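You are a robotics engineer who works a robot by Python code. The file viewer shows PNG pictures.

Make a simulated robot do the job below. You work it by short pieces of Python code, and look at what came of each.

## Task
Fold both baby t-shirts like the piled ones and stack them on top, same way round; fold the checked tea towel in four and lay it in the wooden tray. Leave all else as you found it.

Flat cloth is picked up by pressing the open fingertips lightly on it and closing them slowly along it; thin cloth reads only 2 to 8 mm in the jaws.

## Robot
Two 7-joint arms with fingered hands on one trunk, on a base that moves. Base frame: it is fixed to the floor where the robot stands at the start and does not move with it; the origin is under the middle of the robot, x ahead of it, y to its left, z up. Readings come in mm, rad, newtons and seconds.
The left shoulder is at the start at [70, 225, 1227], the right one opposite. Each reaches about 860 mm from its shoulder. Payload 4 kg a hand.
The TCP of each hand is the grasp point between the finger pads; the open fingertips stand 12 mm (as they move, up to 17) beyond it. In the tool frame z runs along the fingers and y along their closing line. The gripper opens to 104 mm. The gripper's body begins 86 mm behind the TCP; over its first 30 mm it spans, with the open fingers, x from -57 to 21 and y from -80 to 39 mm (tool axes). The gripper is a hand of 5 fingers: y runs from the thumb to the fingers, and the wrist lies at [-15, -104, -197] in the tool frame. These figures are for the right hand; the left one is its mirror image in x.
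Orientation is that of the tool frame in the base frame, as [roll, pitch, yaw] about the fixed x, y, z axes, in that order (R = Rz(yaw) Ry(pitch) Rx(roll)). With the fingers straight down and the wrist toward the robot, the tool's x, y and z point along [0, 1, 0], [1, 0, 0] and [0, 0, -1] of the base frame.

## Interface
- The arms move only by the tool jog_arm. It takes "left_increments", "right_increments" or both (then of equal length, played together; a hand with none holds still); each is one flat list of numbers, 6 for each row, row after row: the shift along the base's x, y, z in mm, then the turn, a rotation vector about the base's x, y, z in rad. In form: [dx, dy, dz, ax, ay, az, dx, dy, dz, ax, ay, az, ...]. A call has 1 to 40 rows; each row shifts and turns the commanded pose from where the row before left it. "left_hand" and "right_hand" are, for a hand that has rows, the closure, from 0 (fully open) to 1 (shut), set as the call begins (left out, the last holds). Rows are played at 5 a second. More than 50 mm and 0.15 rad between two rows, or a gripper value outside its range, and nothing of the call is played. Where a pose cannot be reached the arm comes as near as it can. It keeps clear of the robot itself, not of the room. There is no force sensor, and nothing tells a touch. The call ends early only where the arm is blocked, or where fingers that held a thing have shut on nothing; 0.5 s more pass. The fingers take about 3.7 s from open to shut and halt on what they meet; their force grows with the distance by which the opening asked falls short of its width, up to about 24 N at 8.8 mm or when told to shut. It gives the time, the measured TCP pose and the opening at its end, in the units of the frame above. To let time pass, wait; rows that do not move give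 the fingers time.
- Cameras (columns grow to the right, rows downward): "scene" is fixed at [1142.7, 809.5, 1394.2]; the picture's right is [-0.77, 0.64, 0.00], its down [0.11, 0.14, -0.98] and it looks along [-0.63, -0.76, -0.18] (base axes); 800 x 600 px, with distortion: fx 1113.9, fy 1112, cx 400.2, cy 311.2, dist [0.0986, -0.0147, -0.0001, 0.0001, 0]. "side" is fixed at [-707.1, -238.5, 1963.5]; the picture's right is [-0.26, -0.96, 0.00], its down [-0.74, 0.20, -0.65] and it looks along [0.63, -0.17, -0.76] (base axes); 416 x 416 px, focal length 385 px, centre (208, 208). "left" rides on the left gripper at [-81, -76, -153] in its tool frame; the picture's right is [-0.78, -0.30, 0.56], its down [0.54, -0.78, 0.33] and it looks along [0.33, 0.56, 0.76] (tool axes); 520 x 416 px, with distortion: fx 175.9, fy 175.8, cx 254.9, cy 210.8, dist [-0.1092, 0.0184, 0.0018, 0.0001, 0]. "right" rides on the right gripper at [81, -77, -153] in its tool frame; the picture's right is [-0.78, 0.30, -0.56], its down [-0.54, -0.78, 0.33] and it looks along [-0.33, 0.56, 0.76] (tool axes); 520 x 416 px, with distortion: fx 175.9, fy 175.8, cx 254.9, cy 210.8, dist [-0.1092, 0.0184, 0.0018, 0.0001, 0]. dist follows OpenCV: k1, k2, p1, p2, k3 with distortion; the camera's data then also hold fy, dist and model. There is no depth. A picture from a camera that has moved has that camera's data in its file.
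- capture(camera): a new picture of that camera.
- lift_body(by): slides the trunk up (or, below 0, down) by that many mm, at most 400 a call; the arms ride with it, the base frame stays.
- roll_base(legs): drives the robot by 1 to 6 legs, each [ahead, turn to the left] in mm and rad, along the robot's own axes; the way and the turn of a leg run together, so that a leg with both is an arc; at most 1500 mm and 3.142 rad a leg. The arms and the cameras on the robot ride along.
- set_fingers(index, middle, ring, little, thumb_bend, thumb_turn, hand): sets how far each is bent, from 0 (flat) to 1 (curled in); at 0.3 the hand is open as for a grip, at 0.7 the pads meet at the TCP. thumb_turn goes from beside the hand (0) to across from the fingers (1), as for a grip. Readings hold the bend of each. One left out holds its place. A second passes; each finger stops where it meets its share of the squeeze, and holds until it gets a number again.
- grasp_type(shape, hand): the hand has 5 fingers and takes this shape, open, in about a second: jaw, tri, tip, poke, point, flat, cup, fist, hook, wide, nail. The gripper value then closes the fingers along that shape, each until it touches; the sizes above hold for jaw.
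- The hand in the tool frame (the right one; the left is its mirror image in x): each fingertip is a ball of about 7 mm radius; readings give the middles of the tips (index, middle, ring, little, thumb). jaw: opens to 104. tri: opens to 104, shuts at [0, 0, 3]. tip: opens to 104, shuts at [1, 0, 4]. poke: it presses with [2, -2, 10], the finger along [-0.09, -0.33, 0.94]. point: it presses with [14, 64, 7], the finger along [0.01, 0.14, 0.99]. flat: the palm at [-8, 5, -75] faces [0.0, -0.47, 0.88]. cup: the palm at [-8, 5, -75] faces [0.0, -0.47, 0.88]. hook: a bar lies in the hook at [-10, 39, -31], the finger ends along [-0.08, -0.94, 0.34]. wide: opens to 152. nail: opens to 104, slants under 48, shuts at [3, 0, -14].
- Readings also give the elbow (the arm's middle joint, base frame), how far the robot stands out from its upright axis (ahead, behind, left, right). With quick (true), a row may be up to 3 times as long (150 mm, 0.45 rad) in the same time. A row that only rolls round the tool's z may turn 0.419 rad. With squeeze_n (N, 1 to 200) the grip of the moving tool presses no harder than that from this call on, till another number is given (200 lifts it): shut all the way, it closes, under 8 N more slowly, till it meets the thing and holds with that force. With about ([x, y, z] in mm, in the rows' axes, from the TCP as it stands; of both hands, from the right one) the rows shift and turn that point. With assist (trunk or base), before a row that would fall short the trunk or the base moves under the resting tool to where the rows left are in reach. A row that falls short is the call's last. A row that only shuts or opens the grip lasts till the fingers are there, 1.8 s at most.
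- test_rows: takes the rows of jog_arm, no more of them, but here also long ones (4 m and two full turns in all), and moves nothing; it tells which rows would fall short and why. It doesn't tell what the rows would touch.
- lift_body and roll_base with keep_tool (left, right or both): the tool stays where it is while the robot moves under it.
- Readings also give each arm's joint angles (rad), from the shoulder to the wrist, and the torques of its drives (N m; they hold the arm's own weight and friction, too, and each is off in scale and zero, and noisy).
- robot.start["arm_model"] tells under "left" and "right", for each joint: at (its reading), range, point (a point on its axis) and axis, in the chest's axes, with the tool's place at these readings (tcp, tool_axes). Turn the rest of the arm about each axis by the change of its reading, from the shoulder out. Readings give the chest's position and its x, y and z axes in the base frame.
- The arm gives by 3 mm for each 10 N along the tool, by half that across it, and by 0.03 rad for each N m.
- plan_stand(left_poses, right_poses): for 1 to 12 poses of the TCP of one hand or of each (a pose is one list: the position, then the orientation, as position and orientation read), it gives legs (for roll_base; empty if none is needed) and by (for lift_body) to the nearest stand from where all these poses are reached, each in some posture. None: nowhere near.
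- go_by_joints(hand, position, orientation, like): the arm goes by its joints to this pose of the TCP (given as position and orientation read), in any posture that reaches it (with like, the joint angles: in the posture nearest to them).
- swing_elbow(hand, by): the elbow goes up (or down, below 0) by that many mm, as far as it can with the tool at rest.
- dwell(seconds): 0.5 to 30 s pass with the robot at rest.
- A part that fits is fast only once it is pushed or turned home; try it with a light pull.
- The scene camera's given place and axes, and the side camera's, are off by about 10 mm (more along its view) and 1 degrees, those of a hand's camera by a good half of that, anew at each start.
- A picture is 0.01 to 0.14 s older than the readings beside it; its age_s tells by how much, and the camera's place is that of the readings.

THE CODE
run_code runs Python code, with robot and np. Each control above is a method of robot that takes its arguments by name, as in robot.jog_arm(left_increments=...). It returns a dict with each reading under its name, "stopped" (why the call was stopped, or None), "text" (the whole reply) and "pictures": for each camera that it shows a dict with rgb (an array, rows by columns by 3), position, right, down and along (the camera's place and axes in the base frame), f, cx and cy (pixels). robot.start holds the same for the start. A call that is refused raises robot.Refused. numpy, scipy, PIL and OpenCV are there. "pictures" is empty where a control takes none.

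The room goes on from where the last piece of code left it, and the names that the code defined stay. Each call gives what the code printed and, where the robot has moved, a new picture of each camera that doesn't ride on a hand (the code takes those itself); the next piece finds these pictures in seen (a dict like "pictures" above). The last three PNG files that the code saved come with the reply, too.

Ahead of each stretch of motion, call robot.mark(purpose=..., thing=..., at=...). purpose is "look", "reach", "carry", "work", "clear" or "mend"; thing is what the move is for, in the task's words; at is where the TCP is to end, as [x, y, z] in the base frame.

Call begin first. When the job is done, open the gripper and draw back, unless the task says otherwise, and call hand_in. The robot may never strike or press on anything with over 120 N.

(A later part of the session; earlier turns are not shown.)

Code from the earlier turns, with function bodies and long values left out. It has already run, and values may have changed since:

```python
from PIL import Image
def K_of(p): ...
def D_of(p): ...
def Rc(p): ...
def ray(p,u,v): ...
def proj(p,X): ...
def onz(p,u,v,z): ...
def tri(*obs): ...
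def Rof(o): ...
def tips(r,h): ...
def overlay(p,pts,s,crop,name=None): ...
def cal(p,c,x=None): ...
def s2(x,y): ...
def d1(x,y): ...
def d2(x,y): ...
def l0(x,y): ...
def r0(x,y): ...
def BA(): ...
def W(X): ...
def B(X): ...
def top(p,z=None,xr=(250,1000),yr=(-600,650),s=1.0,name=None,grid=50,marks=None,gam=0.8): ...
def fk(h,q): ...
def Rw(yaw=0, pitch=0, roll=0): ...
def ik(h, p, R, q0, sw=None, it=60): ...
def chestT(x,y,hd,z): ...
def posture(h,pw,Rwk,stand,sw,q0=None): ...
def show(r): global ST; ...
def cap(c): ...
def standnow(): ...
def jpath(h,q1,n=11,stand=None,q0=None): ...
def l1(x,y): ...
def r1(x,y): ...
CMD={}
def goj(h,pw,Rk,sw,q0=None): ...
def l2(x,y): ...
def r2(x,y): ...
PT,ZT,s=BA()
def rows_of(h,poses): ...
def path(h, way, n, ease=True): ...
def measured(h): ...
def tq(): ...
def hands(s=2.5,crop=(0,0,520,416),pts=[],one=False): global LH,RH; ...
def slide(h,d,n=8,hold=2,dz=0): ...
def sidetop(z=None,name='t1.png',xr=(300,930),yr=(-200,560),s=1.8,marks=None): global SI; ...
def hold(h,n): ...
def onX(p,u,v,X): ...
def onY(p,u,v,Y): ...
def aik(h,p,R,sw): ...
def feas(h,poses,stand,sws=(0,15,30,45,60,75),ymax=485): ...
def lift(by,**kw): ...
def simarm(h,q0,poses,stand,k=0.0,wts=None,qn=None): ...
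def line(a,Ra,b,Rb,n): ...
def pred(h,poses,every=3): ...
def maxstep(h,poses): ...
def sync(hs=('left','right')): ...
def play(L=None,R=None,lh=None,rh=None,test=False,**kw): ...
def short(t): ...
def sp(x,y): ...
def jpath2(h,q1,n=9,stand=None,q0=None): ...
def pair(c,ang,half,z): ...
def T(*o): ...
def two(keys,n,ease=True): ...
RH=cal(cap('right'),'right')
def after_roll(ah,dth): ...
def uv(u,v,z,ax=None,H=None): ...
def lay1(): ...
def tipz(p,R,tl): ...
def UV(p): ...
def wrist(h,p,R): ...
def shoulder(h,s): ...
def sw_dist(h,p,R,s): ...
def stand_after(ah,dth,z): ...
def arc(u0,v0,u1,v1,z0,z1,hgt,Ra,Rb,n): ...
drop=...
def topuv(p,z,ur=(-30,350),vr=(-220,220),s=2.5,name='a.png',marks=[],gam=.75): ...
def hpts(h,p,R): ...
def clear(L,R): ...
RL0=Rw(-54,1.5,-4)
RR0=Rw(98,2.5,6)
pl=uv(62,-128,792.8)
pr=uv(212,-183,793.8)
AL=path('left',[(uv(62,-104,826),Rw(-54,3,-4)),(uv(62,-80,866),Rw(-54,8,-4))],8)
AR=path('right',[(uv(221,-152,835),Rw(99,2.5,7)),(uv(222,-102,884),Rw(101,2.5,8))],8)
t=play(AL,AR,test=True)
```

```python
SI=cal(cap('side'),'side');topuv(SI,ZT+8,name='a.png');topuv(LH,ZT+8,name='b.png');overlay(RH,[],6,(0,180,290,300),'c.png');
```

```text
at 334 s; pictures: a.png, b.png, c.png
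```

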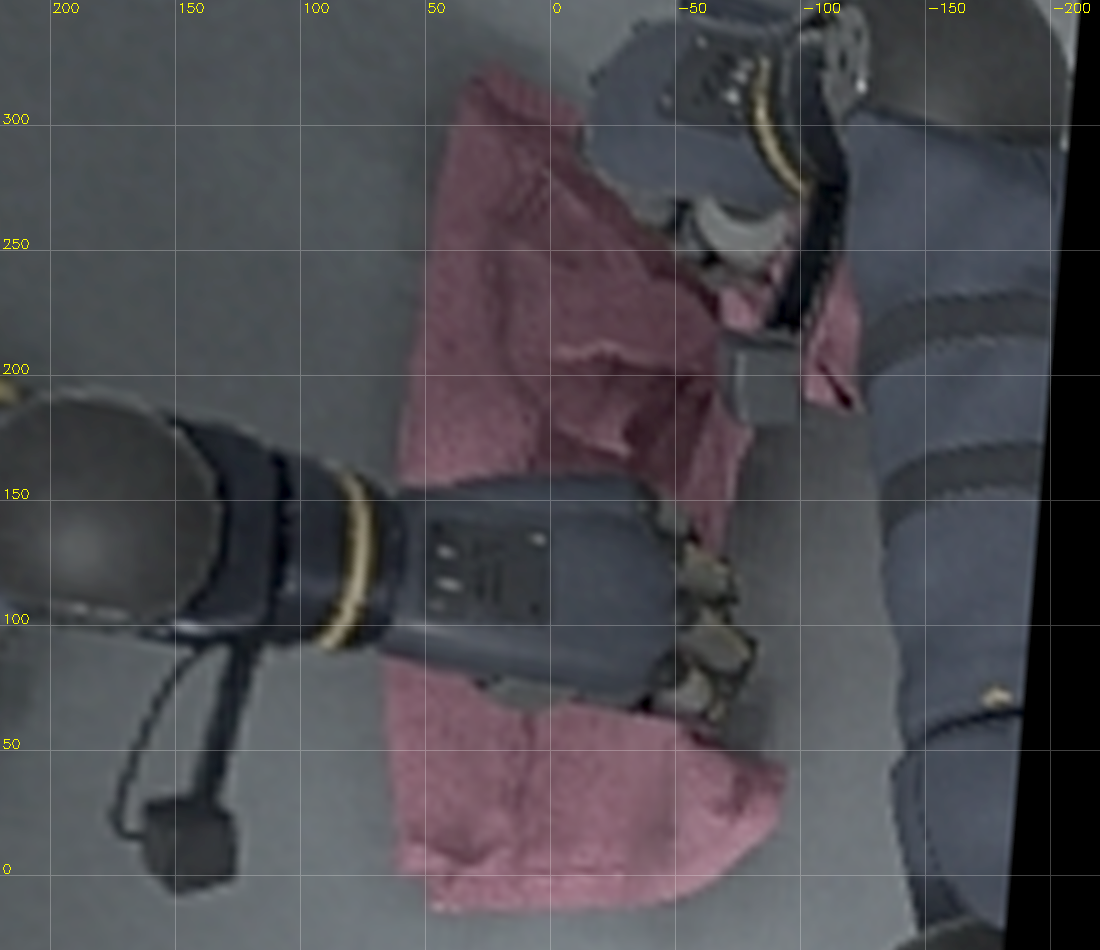

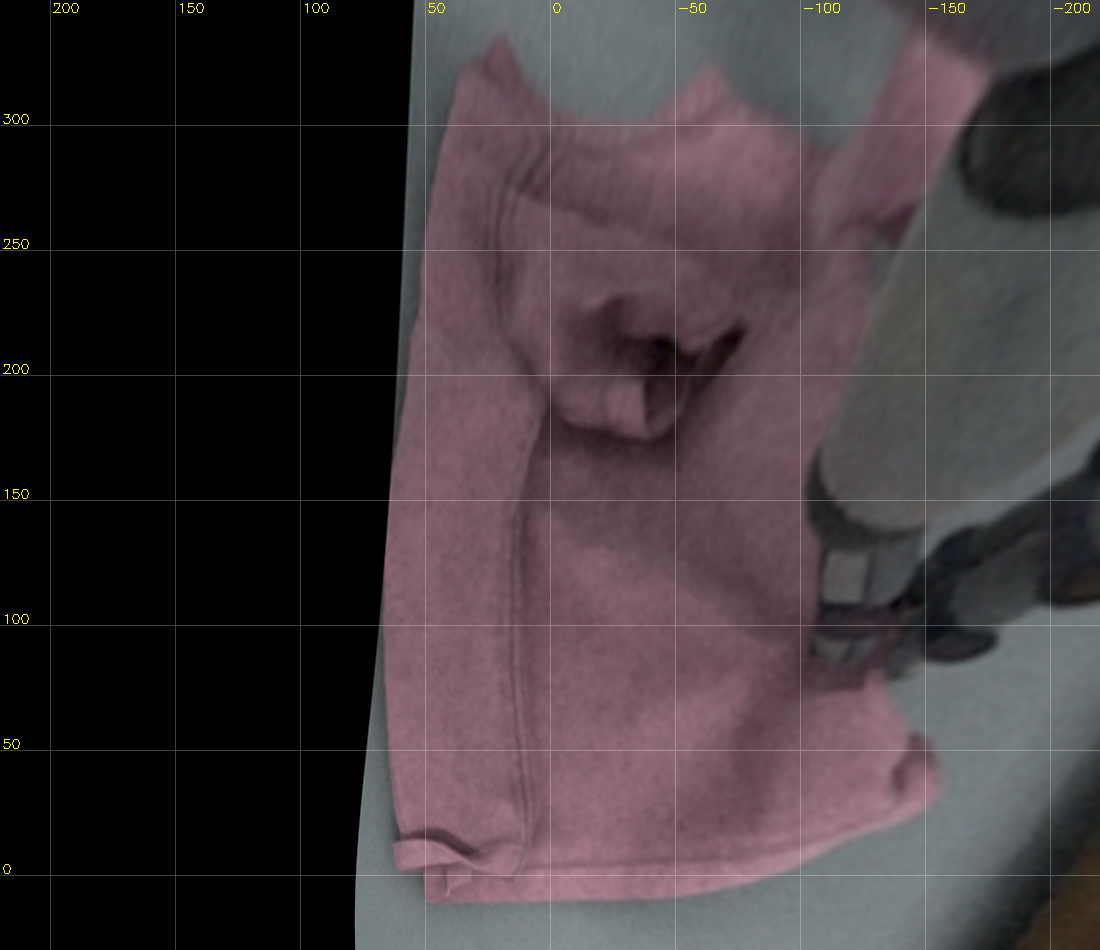

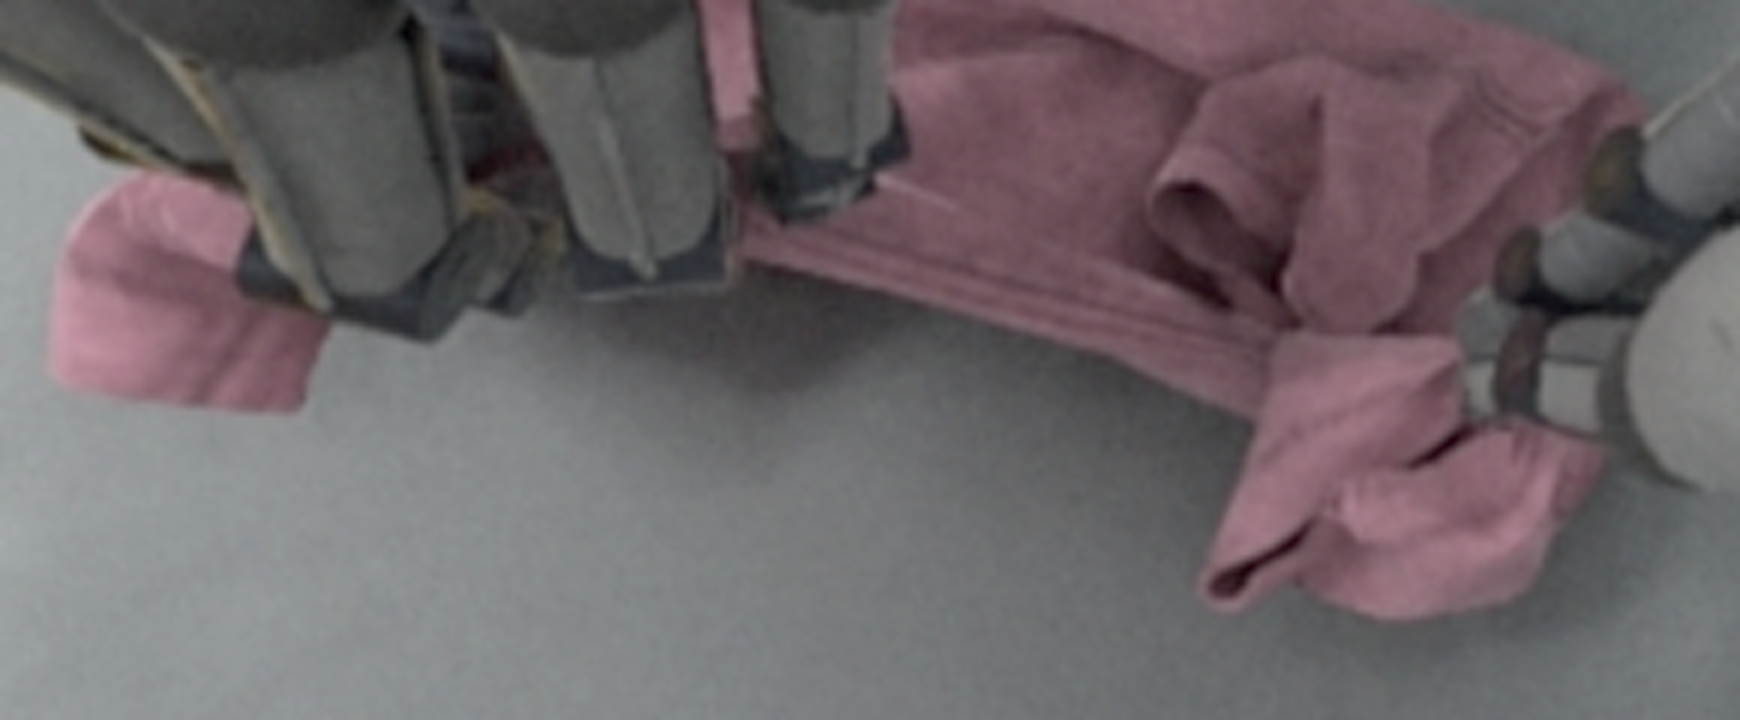

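```python
AL=path('left',[(uv(61,-76,836),Rw(-54,13,-4)),(uv(60,-58,823),Rw(-54,18,-4)),(uv(60,-39,810),Rw(-54,23,-4))],11)
AR=path('right',[(uv(224,-62,888),Rw(102,-3,8)),(uv(225,-20,864),Rw(103,-9,8)),(uv(225,0,826),Rw(104,-14,8))],11)
print(clear(AL,AR));pred('left',AL,4);pred('right',AR,4)
t=play(AL,AR,test=True)
if 'every row is in reach' in t:
    r=play(AL,AR,1.0,1.0)
    hands(2.2);SI=cal(cap('side'),'side');topuv(SI,ZT+10,name='c.png')
```

```text
[80. 83. 81. 81. 81. 81. 81. 81. 79. 76. 74.]
    left 3 [628.  55. 838.] E [ 371.  424. 1061.] [ 0.8   0.21 -1.46  1.47  0.95 -0.58 -0.07]
    left 7 [613.  74. 819.] E [ 344.  449. 1053.] [ 0.74  0.31 -1.5   1.49  1.04 -0.37 -0.21]
    left 10 [605.  85. 810.] E [ 338.  463. 1058.] [ 0.76  0.36 -1.57  1.49  1.18 -0.22 -0.34]
    right 3 [750. 164. 888.] E [ 610. -150. 1135.] [ 1.02  0.44 -1.19  1.07  1.64 -1.19 -0.96]
    right 7 [725. 202. 855.] E [ 607. -103. 1129.] [ 1.03  0.29 -1.29  1.    1.52 -1.16 -0.86]
    right 10 [717. 213. 826.] E [ 600.  -75. 1123.] [ 1.02  0.21 -1.33  0.89  1.48 -1.15 -0.87]
every row is in reach
left fingertips at the last pose, as now bent (base frame): [[-376.0, -477.0, 809.0], [-376.0, -491.0, 806.0], [-377.0, -512.0, 808.0], [-376.0, -528.0, 819.0], [-366.0, -484.0, 804.0]]
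right fingertips at the last pose, as now bent (base frame): [[-357.0, -649.0, 822.0], [-364.0, -661.0, 820.0], [-378.0, -676.0, 823.0], [-383.0, -694.0, 831.0], [-366.0, -649.0, 824.0]]
t 336.5 stopped None
left W [605.7  86.6 810.5] yaw/pitch/roll [-53.7  23.   -4.2] open 0.0 elbow [ 338.  464. 1059.] q [ 0.76  0.36 -1.57  1.49  1.18 -0.22 -0.33]
right W [716.7 212.8 826.1] yaw/pitch/roll [103.9 -14.    8.2] open 0.0 elbow [ 601.  -76. 1123.] q [ 1.03  0.21 -1.33  0.89  1.48 -1.15 -0.86]
chest [ 176.8   63.6 1287.8] 19.8 base [179.7  63.6] 19.8
left err [0.6 1.1 0.5] [-0.1  0.2  0.2] tipsW z [807.8 806.1 807.9 819.6 804.6]
right err [-0.5  0.2  0.1] [-0.   0.2 -0.2] tipsW z [822.1 819.7 822.6 831.2 823.8]
at 336 s; pictures: scene, side, left.png, right.png, c.png
```

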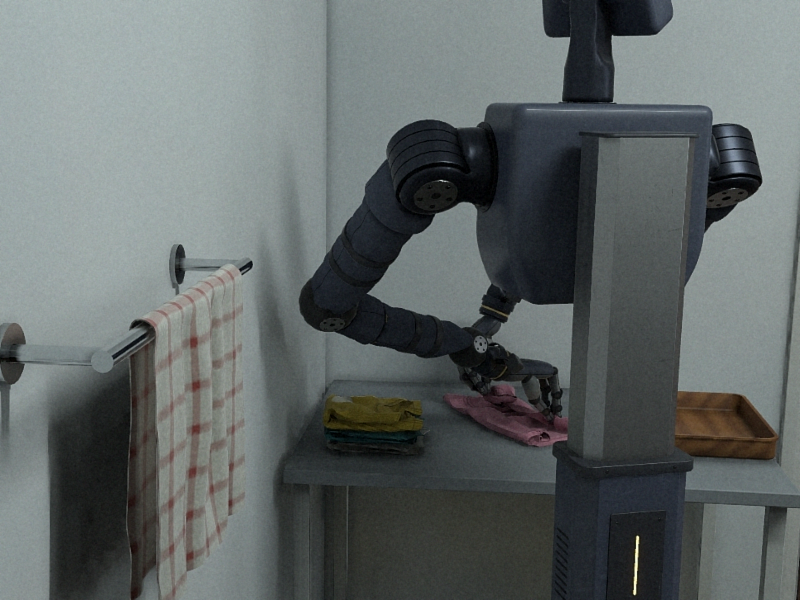

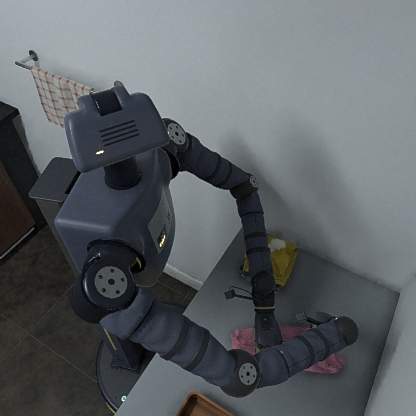

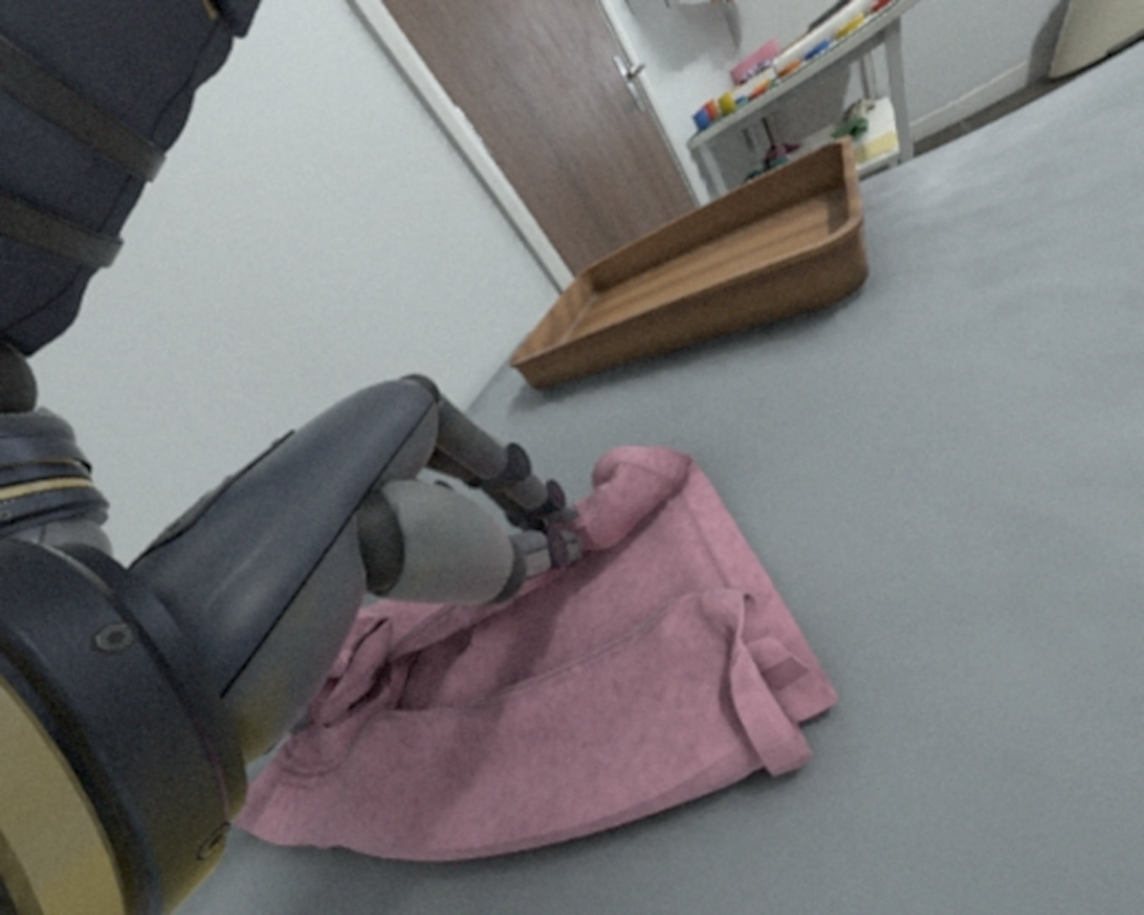

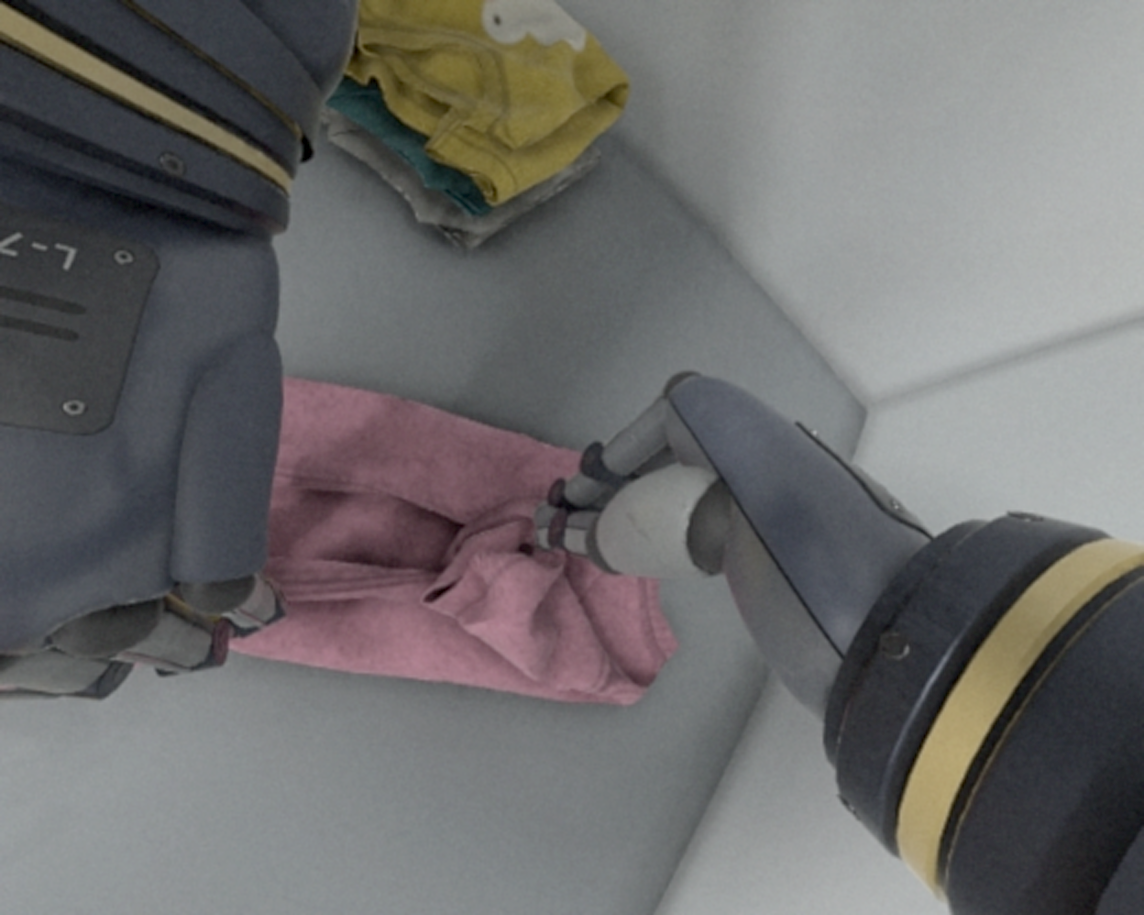

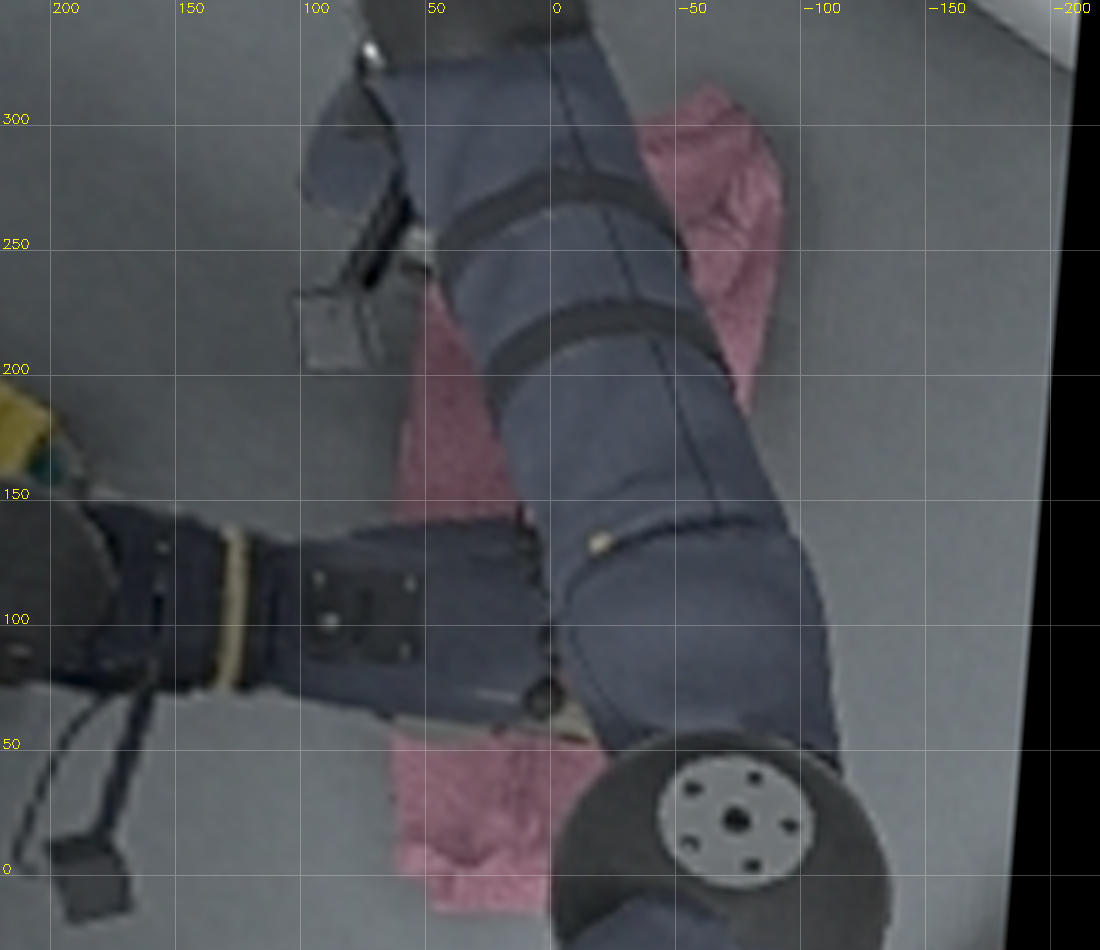

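```python
topuv(RH,ZT+10,name='a.png',vr=(-150,150));topuv(LH,ZT+10,name='b.png',vr=(-150,150));overlay(LH,[],8,(240,185,390,360),'c.png');
```

```text
at 336 s; pictures: a.png, b.png, c.png
```

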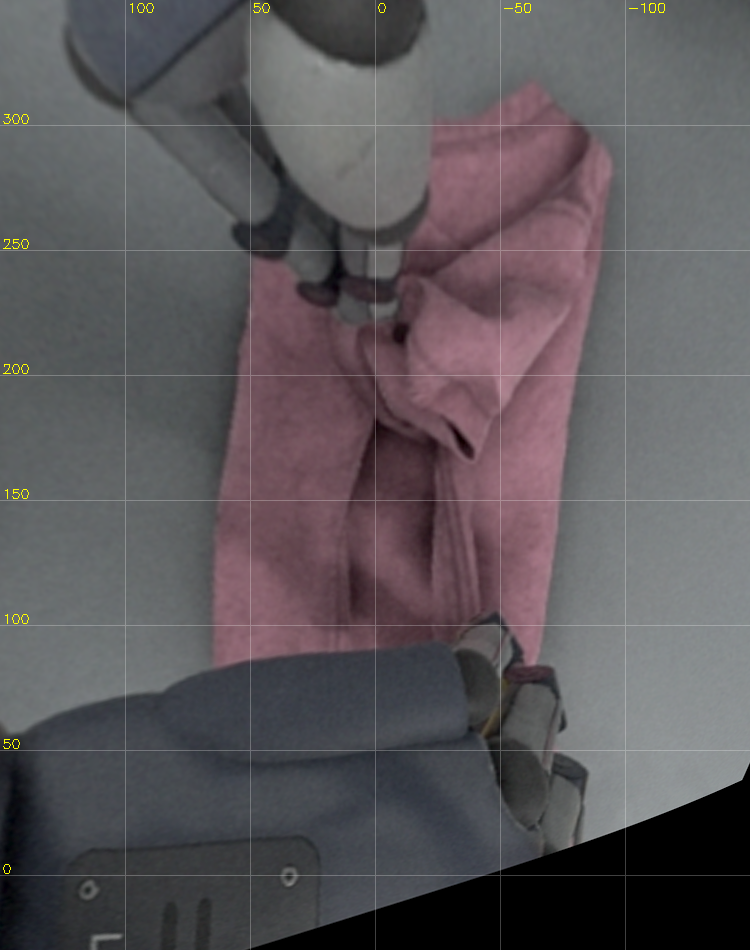

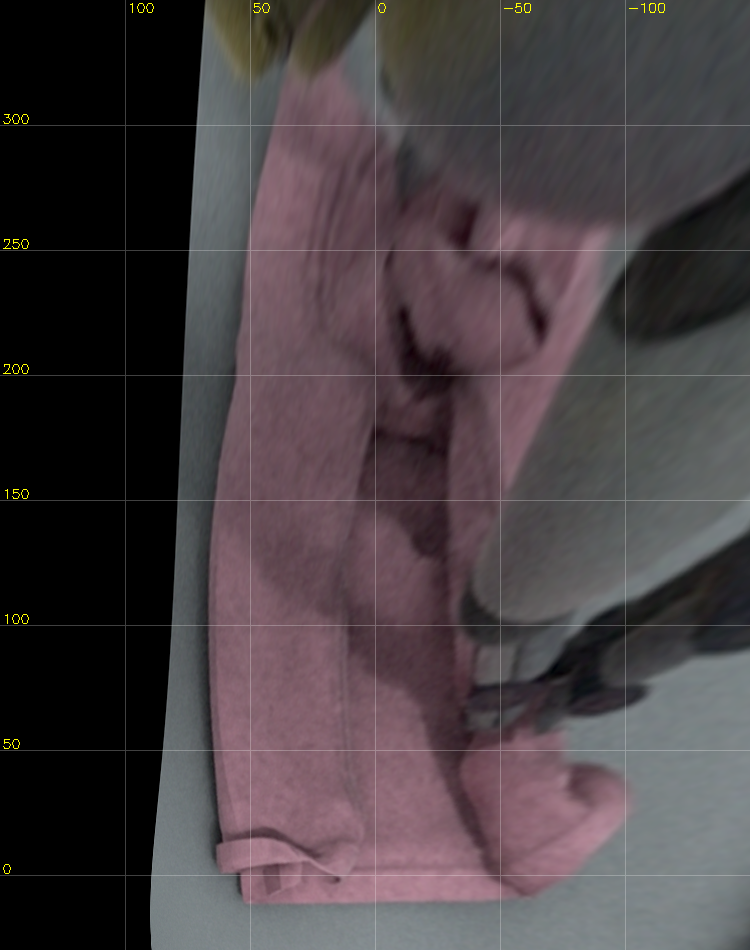

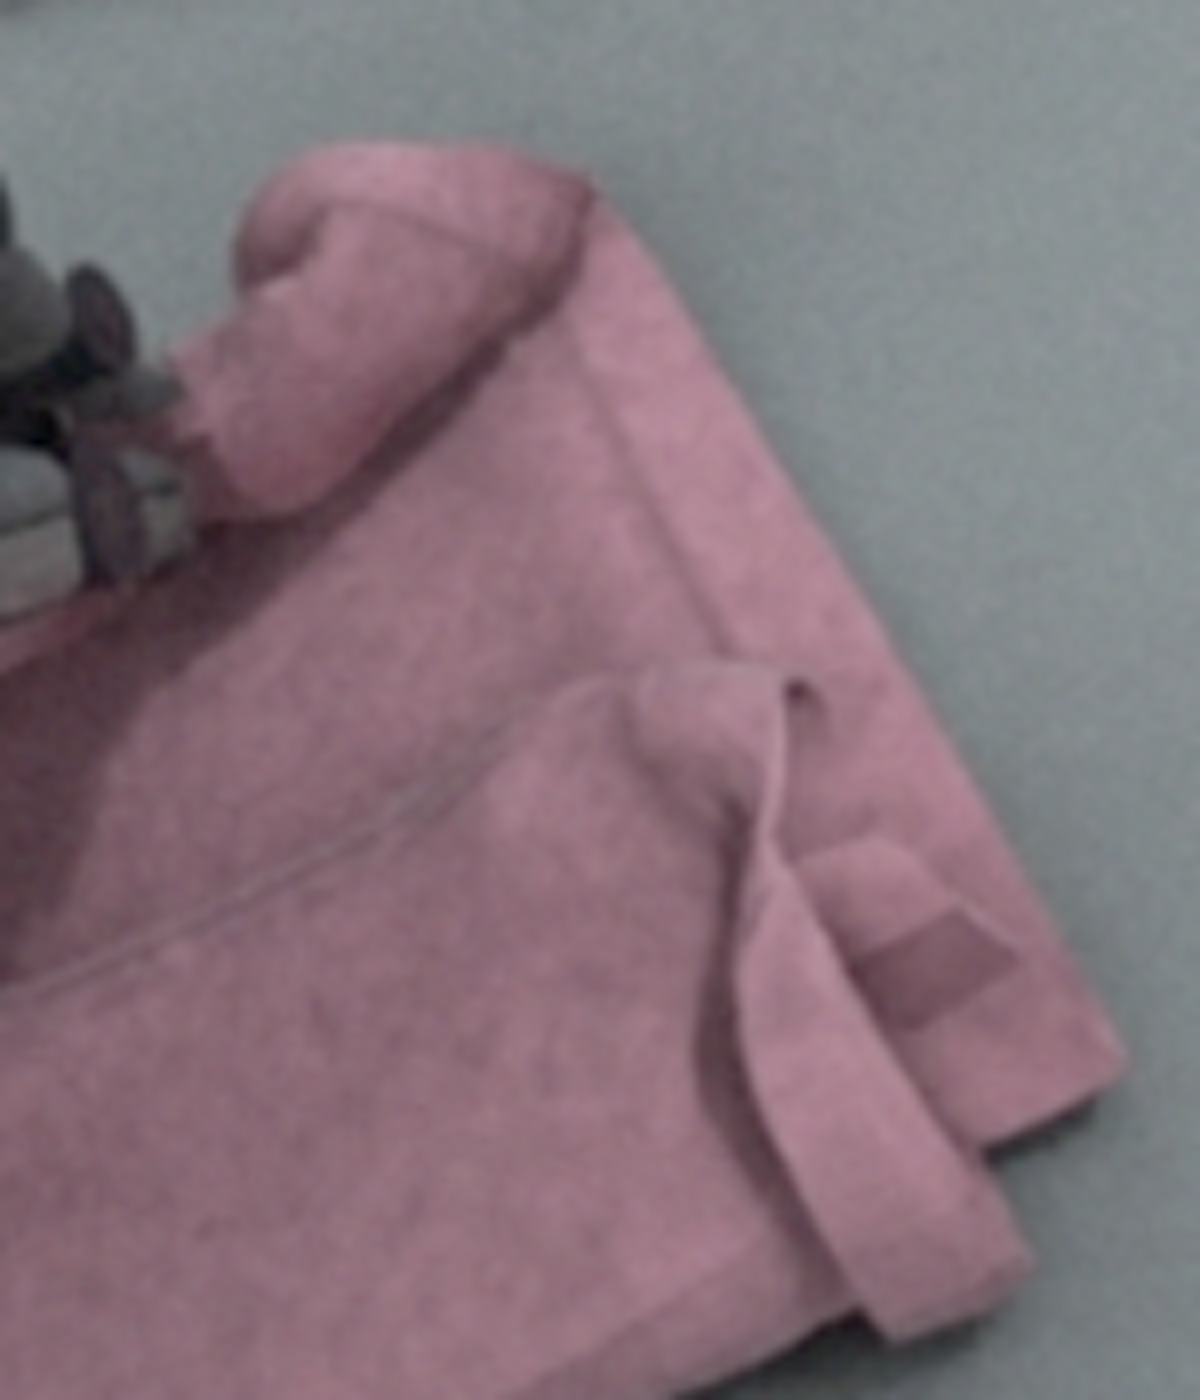

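```python
AL=path('left',[(uv(60,-39,806),Rw(-54,16,-4),2),(uv(60,-26,804),Rw(-54,3,-4),7),(uv(60,-12,806),Rw(-54,0,-4),10),(uv(48,-35,850),Rw(-54,2,-4),14)],14,ease=False)
AR=path('right',[(uv(226,-2,818),Rw(104,-12,8),2),(uv(228,8,817),Rw(104,-4,7),7),(uv(229,12,832),Rw(103,-2,7),10),(uv(228,-20,875),Rw(100,2,7),14)],14,ease=False)
print(clear(AL,AR));pred('left',AL,4)
t=play(AL,AR,test=True)
robot.mark(purpose='clear',thing='pink baby t-shirt',at=B(AL[-1][0]).tolist())
if 'every row is in reach' in t:
    r=play(AL,AR,0.68,0.68)
    hands(2.2);SC=cal(cap('scene'),'scene');overlay(SC,[],9,(430,345,580,455),'c.png');
```

```text
[66. 60. 55. 50. 46. 42. 38. 40. 44. 47. 50. 53. 55. 57.]
    left 3 [603.  88. 805.] E [ 348.  445. 1054.] [ 0.75  0.29 -1.48  1.5   0.95 -0.54 -0.12]
    left 7 [595. 100. 804.] E [ 361.  442. 1062.] [ 0.79  0.27 -1.49  1.52  0.92 -0.72 -0.03]
    left 11 [590. 101. 820.] E [ 363.  447. 1067.] [ 0.81  0.28 -1.49  1.57  0.9  -0.78  0.01]
    left 13 [593.  82. 850.] E [ 372.  441. 1072.] [ 0.84  0.25 -1.46  1.62  0.88 -0.83  0.08]
every row is in reach
left fingertips at the last pose, as now bent (base frame): [[-369.0, -466.0, 847.0], [-368.0, -480.0, 845.0], [-370.0, -501.0, 848.0], [-373.0, -516.0, 860.0], [-358.0, -473.0, 847.0]]
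right fingertips at the last pose, as now bent (base frame): [[-376.0, -650.0, 872.0], [-385.0, -661.0, 869.0], [-399.0, -675.0, 872.0], [-407.0, -691.0, 882.0], [-384.0, -650.0, 871.0]]
t 339.9 stopped None
left W [592.1  82.  850.9] yaw/pitch/roll [-53.8   1.9  -3.8] open 34.0 elbow [ 371.  440. 1071.] q [ 0.83  0.26 -1.46  1.63  0.87 -0.84  0.08]
right W [731.4 198.7 874.9] yaw/pitch/roll [99.8  1.9  7. ] open 34.0 elbow [ 601. -146. 1118.] q [ 0.96  0.41 -1.17  1.11  1.64 -1.07 -0.94]
chest [ 176.7   63.8 1288.7] 19.8 base [179.7  63.6] 19.8
left err [-0.8  0.2  0.9] [ 0.2 -0.1  0.2] tipsW z [848.1 847.6 850.1 861.2 847.2]
right err [ 0.2  0.7 -0.1] [-0.1 -0.  -0.2] tipsW z [872.5 870.  872.3 882.7 871. ]
at 340 s; pictures: scene, side, left.png, right.png, c.png
```

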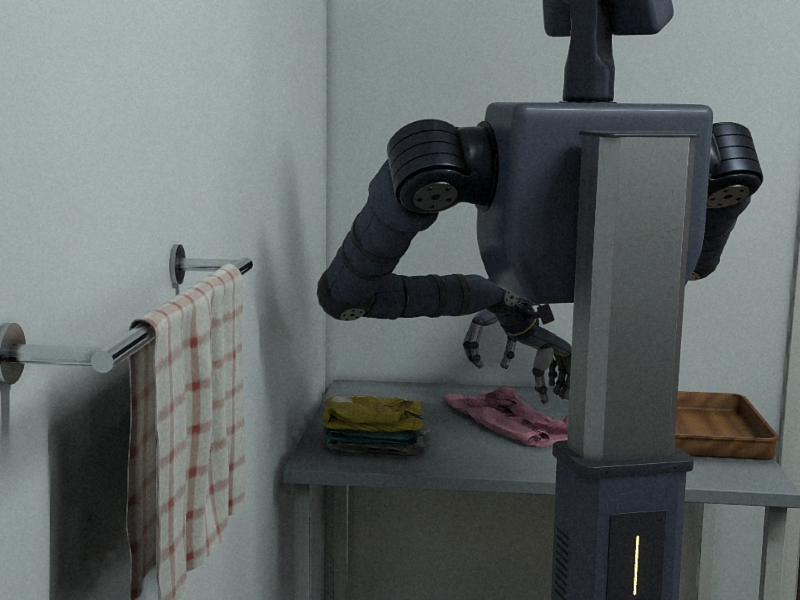

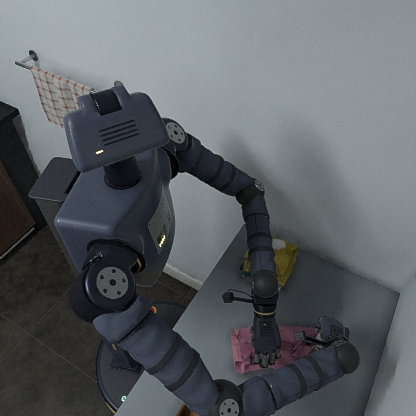

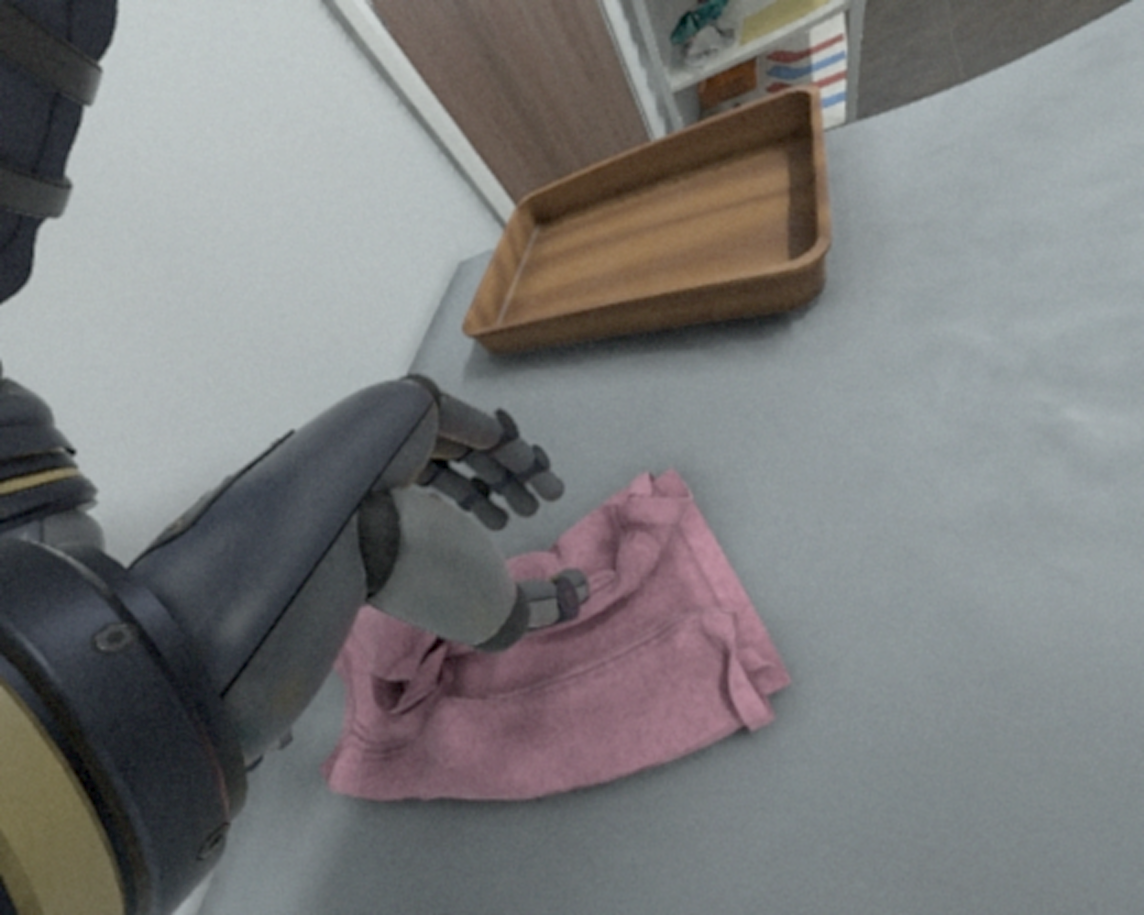

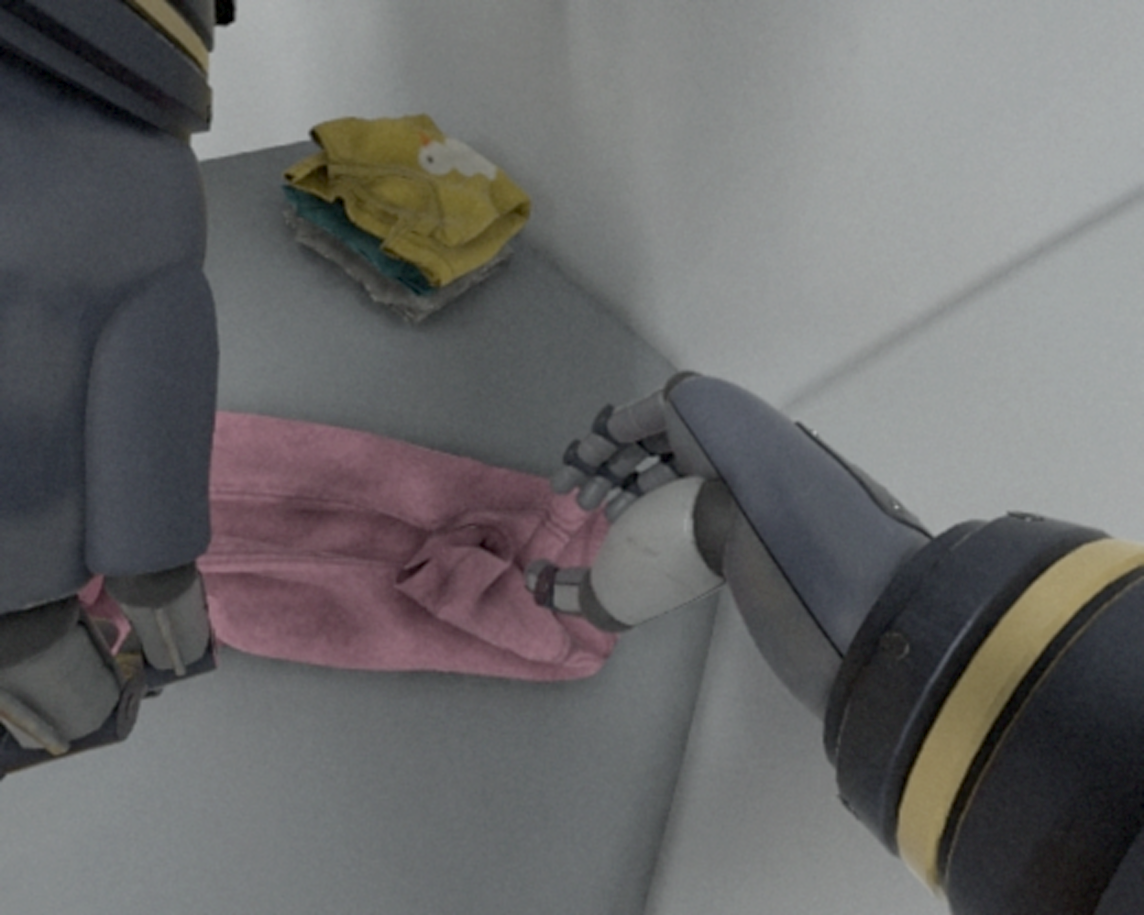

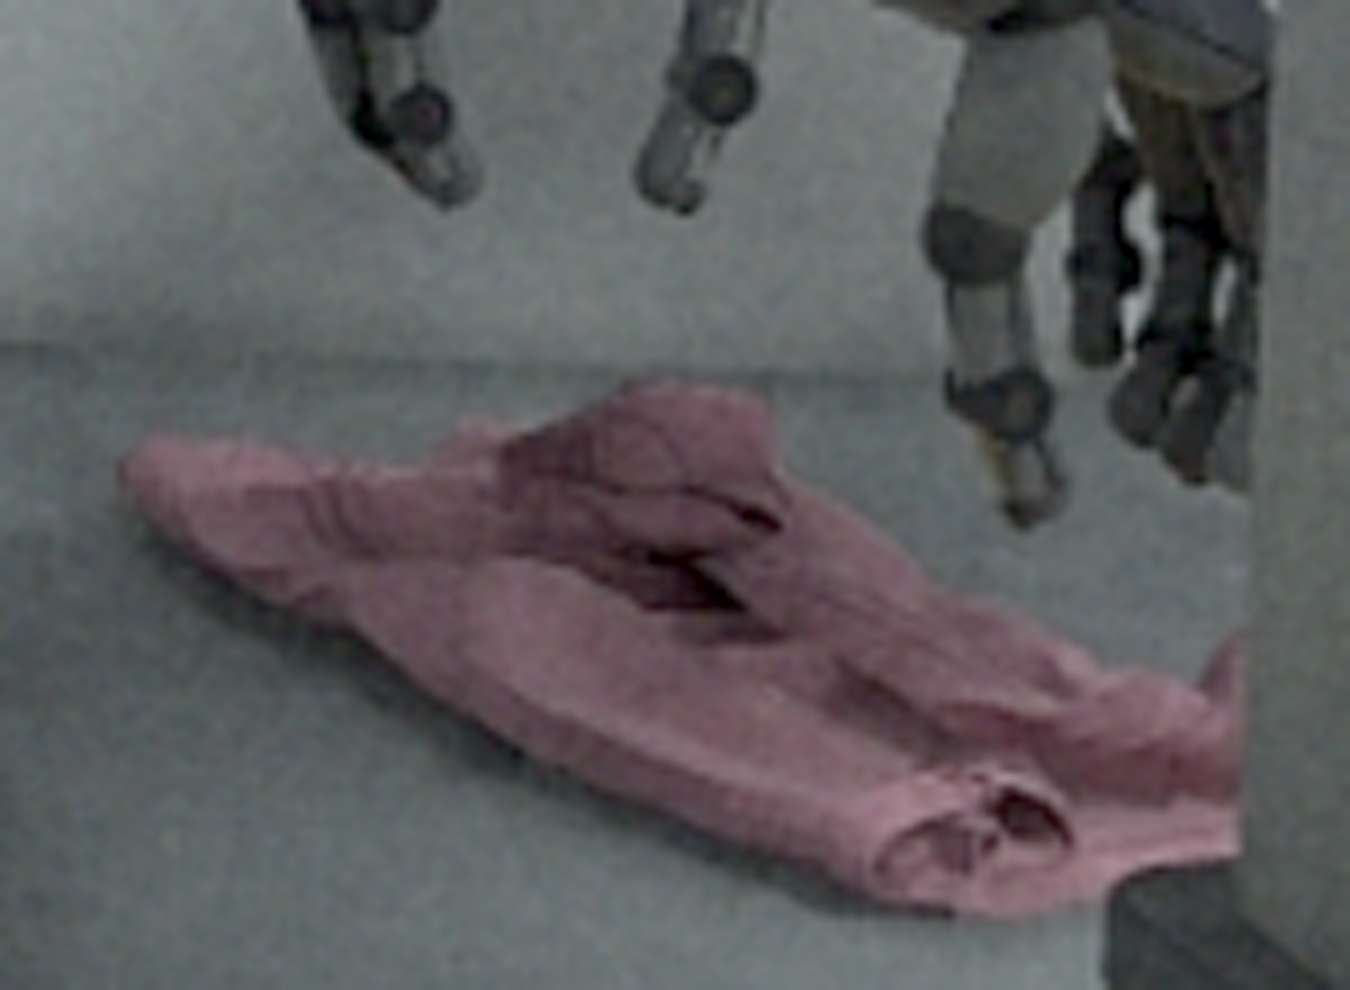

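```python
a=topuv(RH,ZT+12,name=None,vr=(-150,110));b=topuv(LH,ZT+12,name=None,vr=(-150,110));Image.fromarray(np.hstack([b,a])).save('a.png')
overlay(LH,[],9,(235,200,370,345),'b.png');overlay(RH,[],8,(150,200,300,320),'c.png');
```

```text
at 340 s; pictures: a.png, b.png, c.png
```

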